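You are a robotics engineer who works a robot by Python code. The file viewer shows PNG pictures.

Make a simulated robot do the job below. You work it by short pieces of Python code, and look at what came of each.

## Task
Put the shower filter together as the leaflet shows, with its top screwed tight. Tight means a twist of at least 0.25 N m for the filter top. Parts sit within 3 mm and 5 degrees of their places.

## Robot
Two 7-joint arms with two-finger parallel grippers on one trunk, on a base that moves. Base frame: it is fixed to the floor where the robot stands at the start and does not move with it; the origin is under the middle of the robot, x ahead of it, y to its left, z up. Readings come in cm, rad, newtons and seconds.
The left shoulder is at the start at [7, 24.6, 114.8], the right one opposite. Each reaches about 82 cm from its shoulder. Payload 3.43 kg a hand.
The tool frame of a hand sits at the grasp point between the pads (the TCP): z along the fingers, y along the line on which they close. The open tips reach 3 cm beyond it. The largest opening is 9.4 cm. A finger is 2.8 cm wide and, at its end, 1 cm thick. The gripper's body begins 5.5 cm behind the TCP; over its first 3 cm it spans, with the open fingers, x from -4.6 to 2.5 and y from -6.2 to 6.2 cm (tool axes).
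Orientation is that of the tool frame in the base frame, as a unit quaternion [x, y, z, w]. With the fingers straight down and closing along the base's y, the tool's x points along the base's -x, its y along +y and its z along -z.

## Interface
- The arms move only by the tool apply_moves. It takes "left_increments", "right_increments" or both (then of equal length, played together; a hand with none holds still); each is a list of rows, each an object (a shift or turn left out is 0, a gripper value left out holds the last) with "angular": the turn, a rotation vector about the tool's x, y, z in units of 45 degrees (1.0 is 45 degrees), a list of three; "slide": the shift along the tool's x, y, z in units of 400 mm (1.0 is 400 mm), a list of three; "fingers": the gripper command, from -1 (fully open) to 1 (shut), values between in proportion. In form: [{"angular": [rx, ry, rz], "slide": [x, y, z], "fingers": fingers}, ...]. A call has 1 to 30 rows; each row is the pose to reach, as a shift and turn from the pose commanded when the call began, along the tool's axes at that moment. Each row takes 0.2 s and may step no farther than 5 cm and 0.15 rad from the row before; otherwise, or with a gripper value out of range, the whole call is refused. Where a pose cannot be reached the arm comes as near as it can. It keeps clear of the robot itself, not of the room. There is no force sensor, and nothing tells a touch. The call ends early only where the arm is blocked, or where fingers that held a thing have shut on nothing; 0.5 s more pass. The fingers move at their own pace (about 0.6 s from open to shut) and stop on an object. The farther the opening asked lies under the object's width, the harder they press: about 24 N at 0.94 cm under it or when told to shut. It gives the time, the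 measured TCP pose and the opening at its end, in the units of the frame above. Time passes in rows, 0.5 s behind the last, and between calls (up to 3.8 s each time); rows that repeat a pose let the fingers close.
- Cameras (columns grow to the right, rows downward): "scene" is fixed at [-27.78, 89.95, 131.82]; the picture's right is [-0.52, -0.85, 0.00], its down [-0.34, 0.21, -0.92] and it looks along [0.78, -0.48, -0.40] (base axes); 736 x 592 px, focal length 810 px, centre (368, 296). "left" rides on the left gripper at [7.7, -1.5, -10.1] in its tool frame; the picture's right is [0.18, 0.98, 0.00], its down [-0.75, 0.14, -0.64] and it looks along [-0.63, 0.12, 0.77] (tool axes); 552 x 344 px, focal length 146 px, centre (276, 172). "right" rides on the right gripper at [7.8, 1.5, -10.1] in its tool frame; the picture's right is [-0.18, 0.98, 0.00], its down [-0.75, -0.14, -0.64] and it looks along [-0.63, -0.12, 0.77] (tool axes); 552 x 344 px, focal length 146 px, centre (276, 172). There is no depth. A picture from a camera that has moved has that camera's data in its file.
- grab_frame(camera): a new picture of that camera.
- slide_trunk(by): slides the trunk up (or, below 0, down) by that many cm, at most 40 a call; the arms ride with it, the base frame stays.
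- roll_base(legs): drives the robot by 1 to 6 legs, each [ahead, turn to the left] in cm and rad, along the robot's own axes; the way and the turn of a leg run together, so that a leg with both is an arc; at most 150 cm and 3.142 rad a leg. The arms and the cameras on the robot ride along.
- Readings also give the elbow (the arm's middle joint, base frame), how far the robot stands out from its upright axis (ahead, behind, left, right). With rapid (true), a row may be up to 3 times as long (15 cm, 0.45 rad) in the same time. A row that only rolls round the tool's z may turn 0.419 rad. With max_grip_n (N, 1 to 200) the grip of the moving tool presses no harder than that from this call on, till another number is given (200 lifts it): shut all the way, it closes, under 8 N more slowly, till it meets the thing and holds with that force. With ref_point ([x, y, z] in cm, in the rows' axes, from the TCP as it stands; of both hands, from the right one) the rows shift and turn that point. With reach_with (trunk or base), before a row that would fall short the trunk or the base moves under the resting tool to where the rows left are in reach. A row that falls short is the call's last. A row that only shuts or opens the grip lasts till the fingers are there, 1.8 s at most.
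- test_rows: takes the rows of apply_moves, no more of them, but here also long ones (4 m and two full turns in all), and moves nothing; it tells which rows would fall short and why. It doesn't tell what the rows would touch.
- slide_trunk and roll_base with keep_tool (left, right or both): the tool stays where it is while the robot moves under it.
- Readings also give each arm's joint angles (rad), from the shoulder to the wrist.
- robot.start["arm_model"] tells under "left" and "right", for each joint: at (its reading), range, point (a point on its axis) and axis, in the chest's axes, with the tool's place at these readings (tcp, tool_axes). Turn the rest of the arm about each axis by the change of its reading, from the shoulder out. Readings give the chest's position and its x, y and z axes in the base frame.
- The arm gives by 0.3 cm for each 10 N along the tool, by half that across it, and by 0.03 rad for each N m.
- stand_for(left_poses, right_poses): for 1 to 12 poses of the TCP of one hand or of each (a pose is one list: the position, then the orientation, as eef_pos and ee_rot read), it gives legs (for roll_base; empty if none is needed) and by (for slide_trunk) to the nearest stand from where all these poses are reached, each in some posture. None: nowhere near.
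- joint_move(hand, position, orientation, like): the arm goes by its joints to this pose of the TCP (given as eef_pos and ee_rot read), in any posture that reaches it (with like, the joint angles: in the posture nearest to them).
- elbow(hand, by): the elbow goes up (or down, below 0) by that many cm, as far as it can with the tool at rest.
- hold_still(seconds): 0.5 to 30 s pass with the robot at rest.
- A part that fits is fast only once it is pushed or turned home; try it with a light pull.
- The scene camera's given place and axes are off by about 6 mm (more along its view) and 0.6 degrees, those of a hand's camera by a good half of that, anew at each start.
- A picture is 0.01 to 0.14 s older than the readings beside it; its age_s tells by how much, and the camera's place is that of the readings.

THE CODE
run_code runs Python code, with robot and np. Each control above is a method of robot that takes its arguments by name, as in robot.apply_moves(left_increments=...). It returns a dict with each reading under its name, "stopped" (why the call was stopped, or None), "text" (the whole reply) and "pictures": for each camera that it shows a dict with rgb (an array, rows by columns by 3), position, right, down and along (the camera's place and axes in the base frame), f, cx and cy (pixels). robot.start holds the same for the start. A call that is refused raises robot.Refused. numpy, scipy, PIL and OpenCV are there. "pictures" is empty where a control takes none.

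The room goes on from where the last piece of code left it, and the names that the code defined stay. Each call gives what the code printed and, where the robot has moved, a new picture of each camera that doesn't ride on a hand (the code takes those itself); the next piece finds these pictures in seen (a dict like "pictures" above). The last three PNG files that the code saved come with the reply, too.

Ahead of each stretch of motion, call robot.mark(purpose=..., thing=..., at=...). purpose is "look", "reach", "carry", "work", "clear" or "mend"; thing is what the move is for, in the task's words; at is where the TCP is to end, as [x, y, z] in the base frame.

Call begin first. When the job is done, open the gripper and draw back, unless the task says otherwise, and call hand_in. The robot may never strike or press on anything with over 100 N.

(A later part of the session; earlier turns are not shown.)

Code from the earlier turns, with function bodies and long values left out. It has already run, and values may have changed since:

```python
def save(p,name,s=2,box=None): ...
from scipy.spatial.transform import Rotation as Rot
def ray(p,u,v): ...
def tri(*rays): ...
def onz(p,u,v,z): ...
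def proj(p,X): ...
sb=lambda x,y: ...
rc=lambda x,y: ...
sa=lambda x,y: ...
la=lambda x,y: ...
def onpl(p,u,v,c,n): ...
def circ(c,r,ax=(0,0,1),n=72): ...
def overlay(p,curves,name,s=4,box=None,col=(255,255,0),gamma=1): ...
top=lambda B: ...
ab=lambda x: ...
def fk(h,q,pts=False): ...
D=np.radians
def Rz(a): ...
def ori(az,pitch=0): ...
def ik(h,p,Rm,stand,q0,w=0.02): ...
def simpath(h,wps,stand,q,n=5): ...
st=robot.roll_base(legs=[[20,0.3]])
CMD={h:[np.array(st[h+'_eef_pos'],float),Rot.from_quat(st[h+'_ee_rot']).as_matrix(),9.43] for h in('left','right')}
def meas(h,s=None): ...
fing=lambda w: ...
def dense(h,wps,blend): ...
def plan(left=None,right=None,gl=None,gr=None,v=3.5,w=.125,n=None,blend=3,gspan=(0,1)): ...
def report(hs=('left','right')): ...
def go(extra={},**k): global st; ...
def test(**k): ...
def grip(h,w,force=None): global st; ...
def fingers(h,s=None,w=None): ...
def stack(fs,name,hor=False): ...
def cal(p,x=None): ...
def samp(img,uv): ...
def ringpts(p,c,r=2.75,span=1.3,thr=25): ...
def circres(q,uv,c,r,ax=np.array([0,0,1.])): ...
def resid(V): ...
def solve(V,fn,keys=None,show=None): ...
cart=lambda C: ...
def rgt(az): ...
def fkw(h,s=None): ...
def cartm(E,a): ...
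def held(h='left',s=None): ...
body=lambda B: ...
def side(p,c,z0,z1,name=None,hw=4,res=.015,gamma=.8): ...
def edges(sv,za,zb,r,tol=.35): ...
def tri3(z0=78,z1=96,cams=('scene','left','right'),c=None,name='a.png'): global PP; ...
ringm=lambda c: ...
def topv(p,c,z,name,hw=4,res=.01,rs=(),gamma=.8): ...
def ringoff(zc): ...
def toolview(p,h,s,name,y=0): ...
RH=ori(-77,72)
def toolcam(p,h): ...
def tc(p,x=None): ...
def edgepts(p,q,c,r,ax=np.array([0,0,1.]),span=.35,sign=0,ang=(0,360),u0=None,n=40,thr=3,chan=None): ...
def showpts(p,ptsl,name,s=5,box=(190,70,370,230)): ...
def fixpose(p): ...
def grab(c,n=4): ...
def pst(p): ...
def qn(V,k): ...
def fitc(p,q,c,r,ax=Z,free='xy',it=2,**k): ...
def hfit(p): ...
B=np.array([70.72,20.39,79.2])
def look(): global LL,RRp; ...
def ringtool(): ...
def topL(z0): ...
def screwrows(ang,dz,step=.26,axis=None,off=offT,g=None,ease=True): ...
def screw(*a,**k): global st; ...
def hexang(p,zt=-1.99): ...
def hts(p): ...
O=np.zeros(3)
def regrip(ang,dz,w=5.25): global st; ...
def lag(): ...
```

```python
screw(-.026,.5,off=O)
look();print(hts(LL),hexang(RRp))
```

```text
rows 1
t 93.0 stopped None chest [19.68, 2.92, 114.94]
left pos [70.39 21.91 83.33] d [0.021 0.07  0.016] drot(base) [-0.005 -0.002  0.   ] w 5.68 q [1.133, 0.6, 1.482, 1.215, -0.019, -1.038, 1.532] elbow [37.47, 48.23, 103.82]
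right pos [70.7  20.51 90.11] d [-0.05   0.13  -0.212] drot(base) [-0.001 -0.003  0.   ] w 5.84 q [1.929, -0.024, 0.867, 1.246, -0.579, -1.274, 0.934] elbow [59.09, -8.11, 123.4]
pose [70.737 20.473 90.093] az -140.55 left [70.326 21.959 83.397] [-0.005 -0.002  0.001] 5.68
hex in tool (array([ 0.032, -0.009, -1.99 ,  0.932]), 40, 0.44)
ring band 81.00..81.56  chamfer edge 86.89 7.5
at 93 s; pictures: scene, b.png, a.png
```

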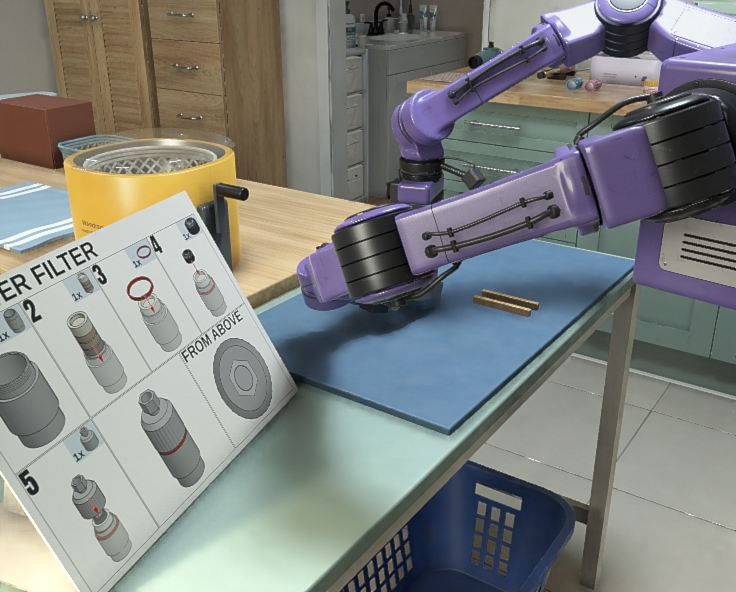

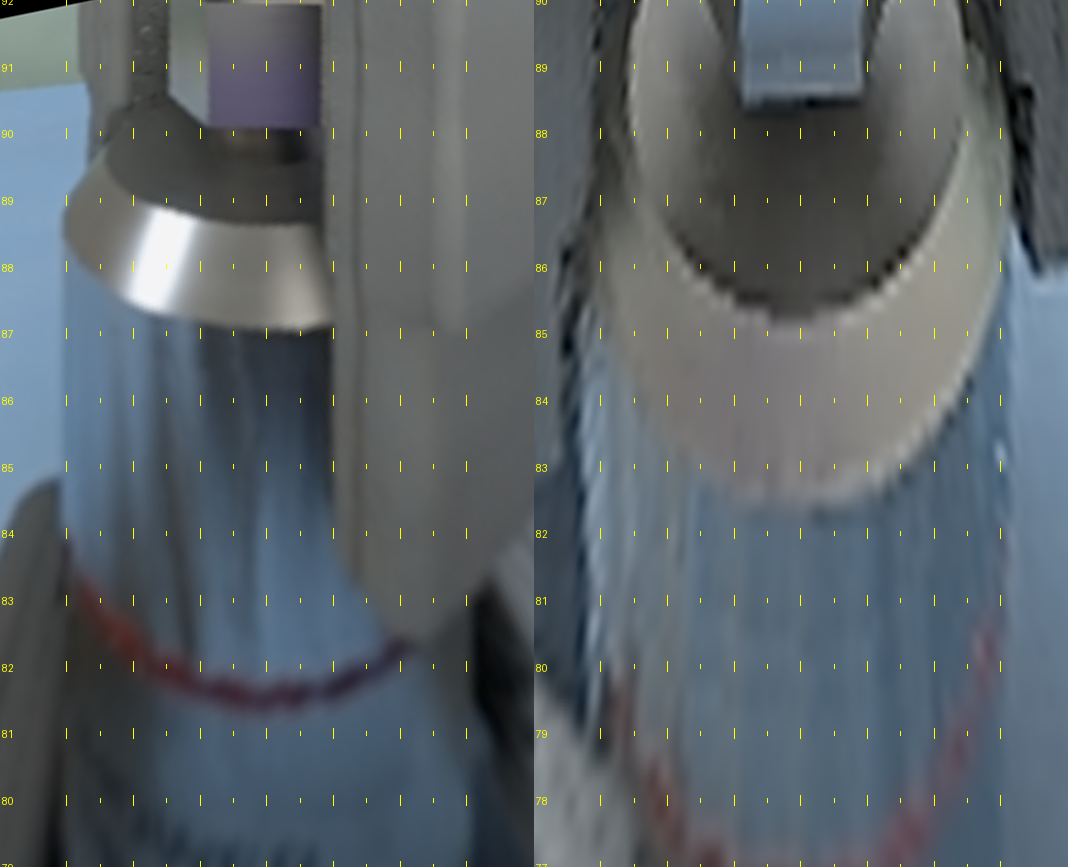

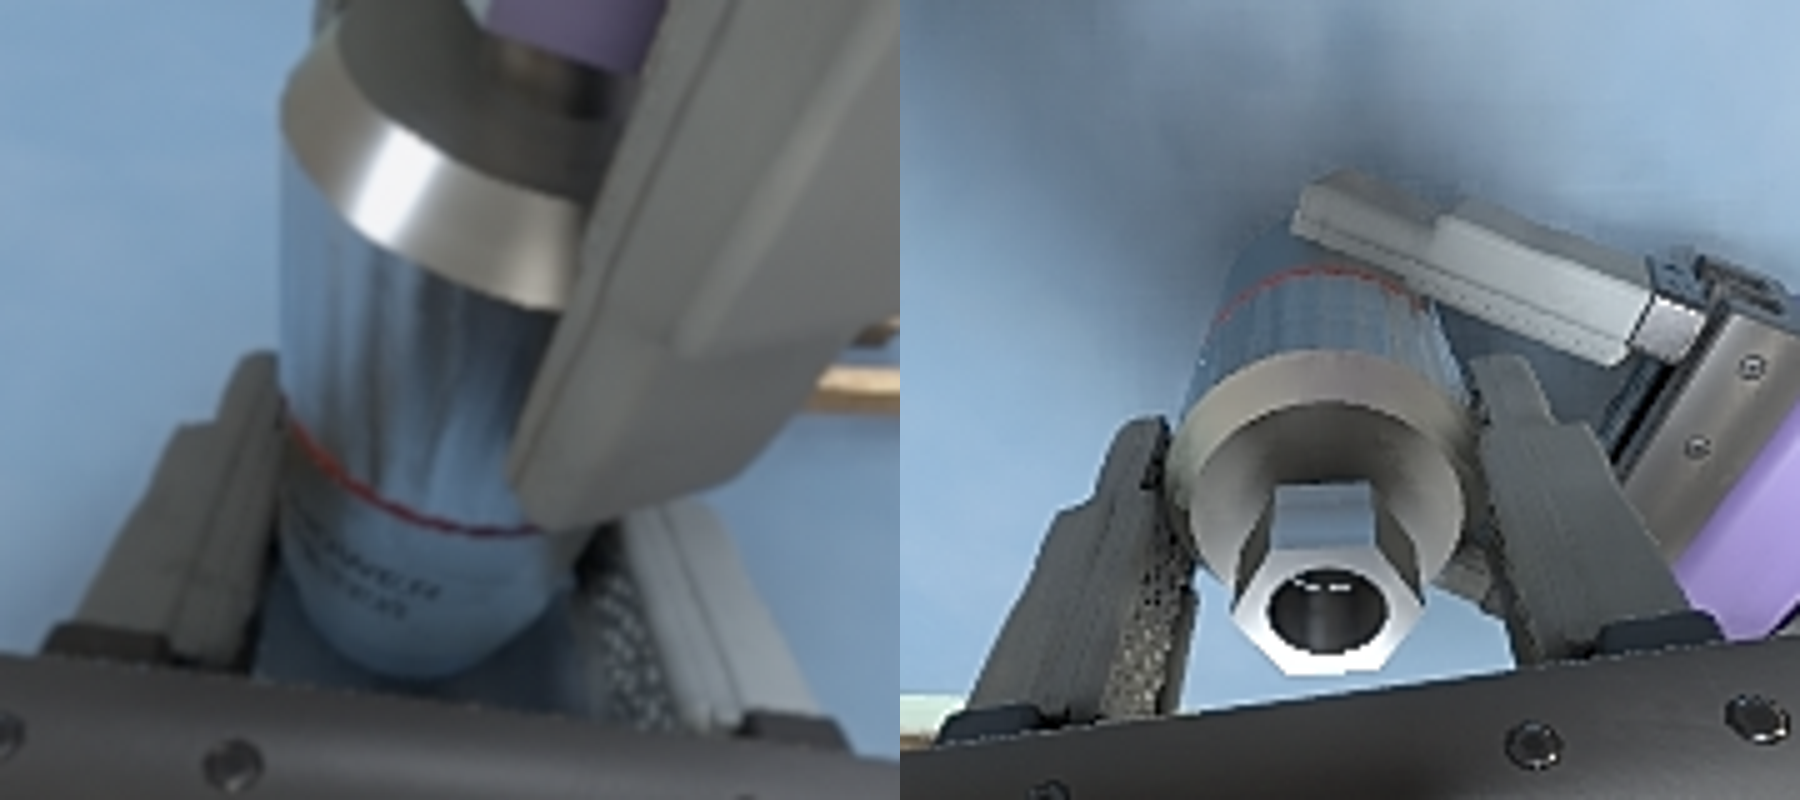

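```python
robot.mark(purpose='clear',thing='filter top',at=[62,-8,104])
grip('right',7.6)
go(right=[(CMD['right'][0]+[0,0,10],None),((62,-8,104),ori(205))],blend=3)
if not st['stopped']:
    robot.mark(purpose='clear',thing='filter housing',at=[56,29,104])
    grip('left',9.4)
    p1=CMD['left'][0]-3.5*RH[:,2]+[0,0,2]
    go(left=[(p1,None),(p1+[-.3,1,11],ori(-77,58)),((56,29,104),ori(-85,20))],blend=3)
SF=grab('scene');side(SF,B,77.5,94,'b.png')
```

```text
t 93.7 stopped None chest [19.63, 2.92, 114.96]
right pos [70.57 20.45 90.5 ] d [-0.18   0.07   0.178] drot(base) [-0.001 -0.003  0.   ] w 7.54 q [1.934, -0.024, 0.869, 1.246, -0.576, -1.279, 0.935] elbow [58.86, -7.58, 123.61]
rows 14
t 96.8 stopped None chest [19.7, 2.84, 114.82]
right pos [ 61.87  -8.16 104.22] d [-0.13 -0.16  0.22] drot(base) [ 0.006 -0.007 -0.001] w 7.54 q [2.758, 0.979, 0.595, 2.295, -0.609, -1.562, 1.262] elbow [48.65, -38.13, 130.15]
t 97.4 stopped None chest [19.71, 2.86, 114.83]
left pos [70.4  21.95 83.25] d [ 0.031  0.11  -0.064] drot(base) [-0.004 -0.001  0.003] w 9.36 q [1.133, 0.599, 1.482, 1.211, -0.017, -1.04, 1.534] elbow [37.25, 48.52, 103.77]
rows 12
t 100.3 stopped None chest [19.71, 2.85, 114.82]
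left pos [ 55.88  29.07 103.97] d [-0.12  0.07 -0.03] drot(base) [ 0.004 -0.003 -0.   ] w 9.36 q [2.224, 0.972, 1.058, 2.063, -0.564, -1.436, 2.693] elbow [27.59, 54.45, 124.85]
at 100 s; pictures: scene, b.png
```

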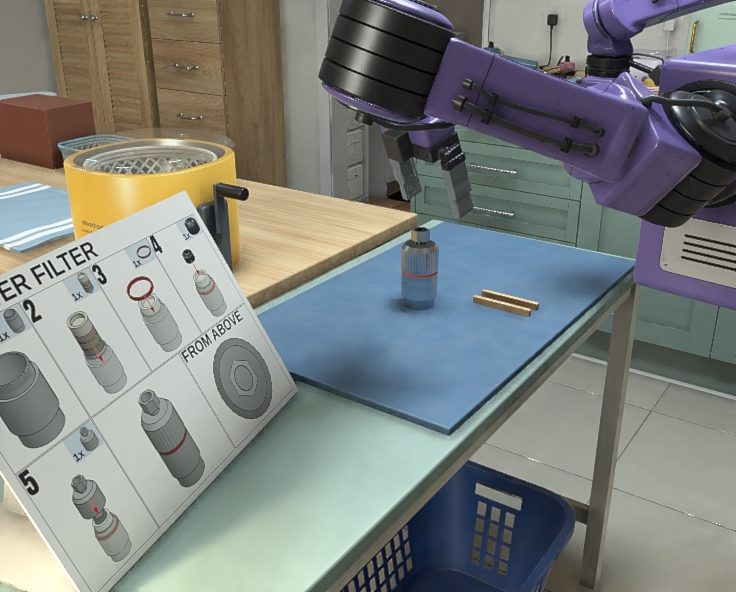

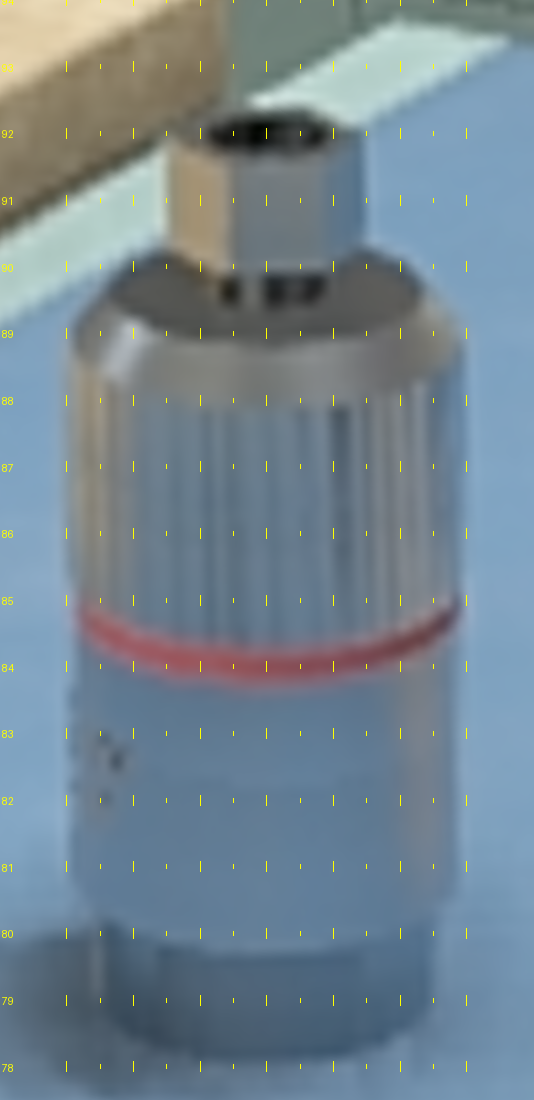

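Request:
hand_in()

```text
Handed in.
```

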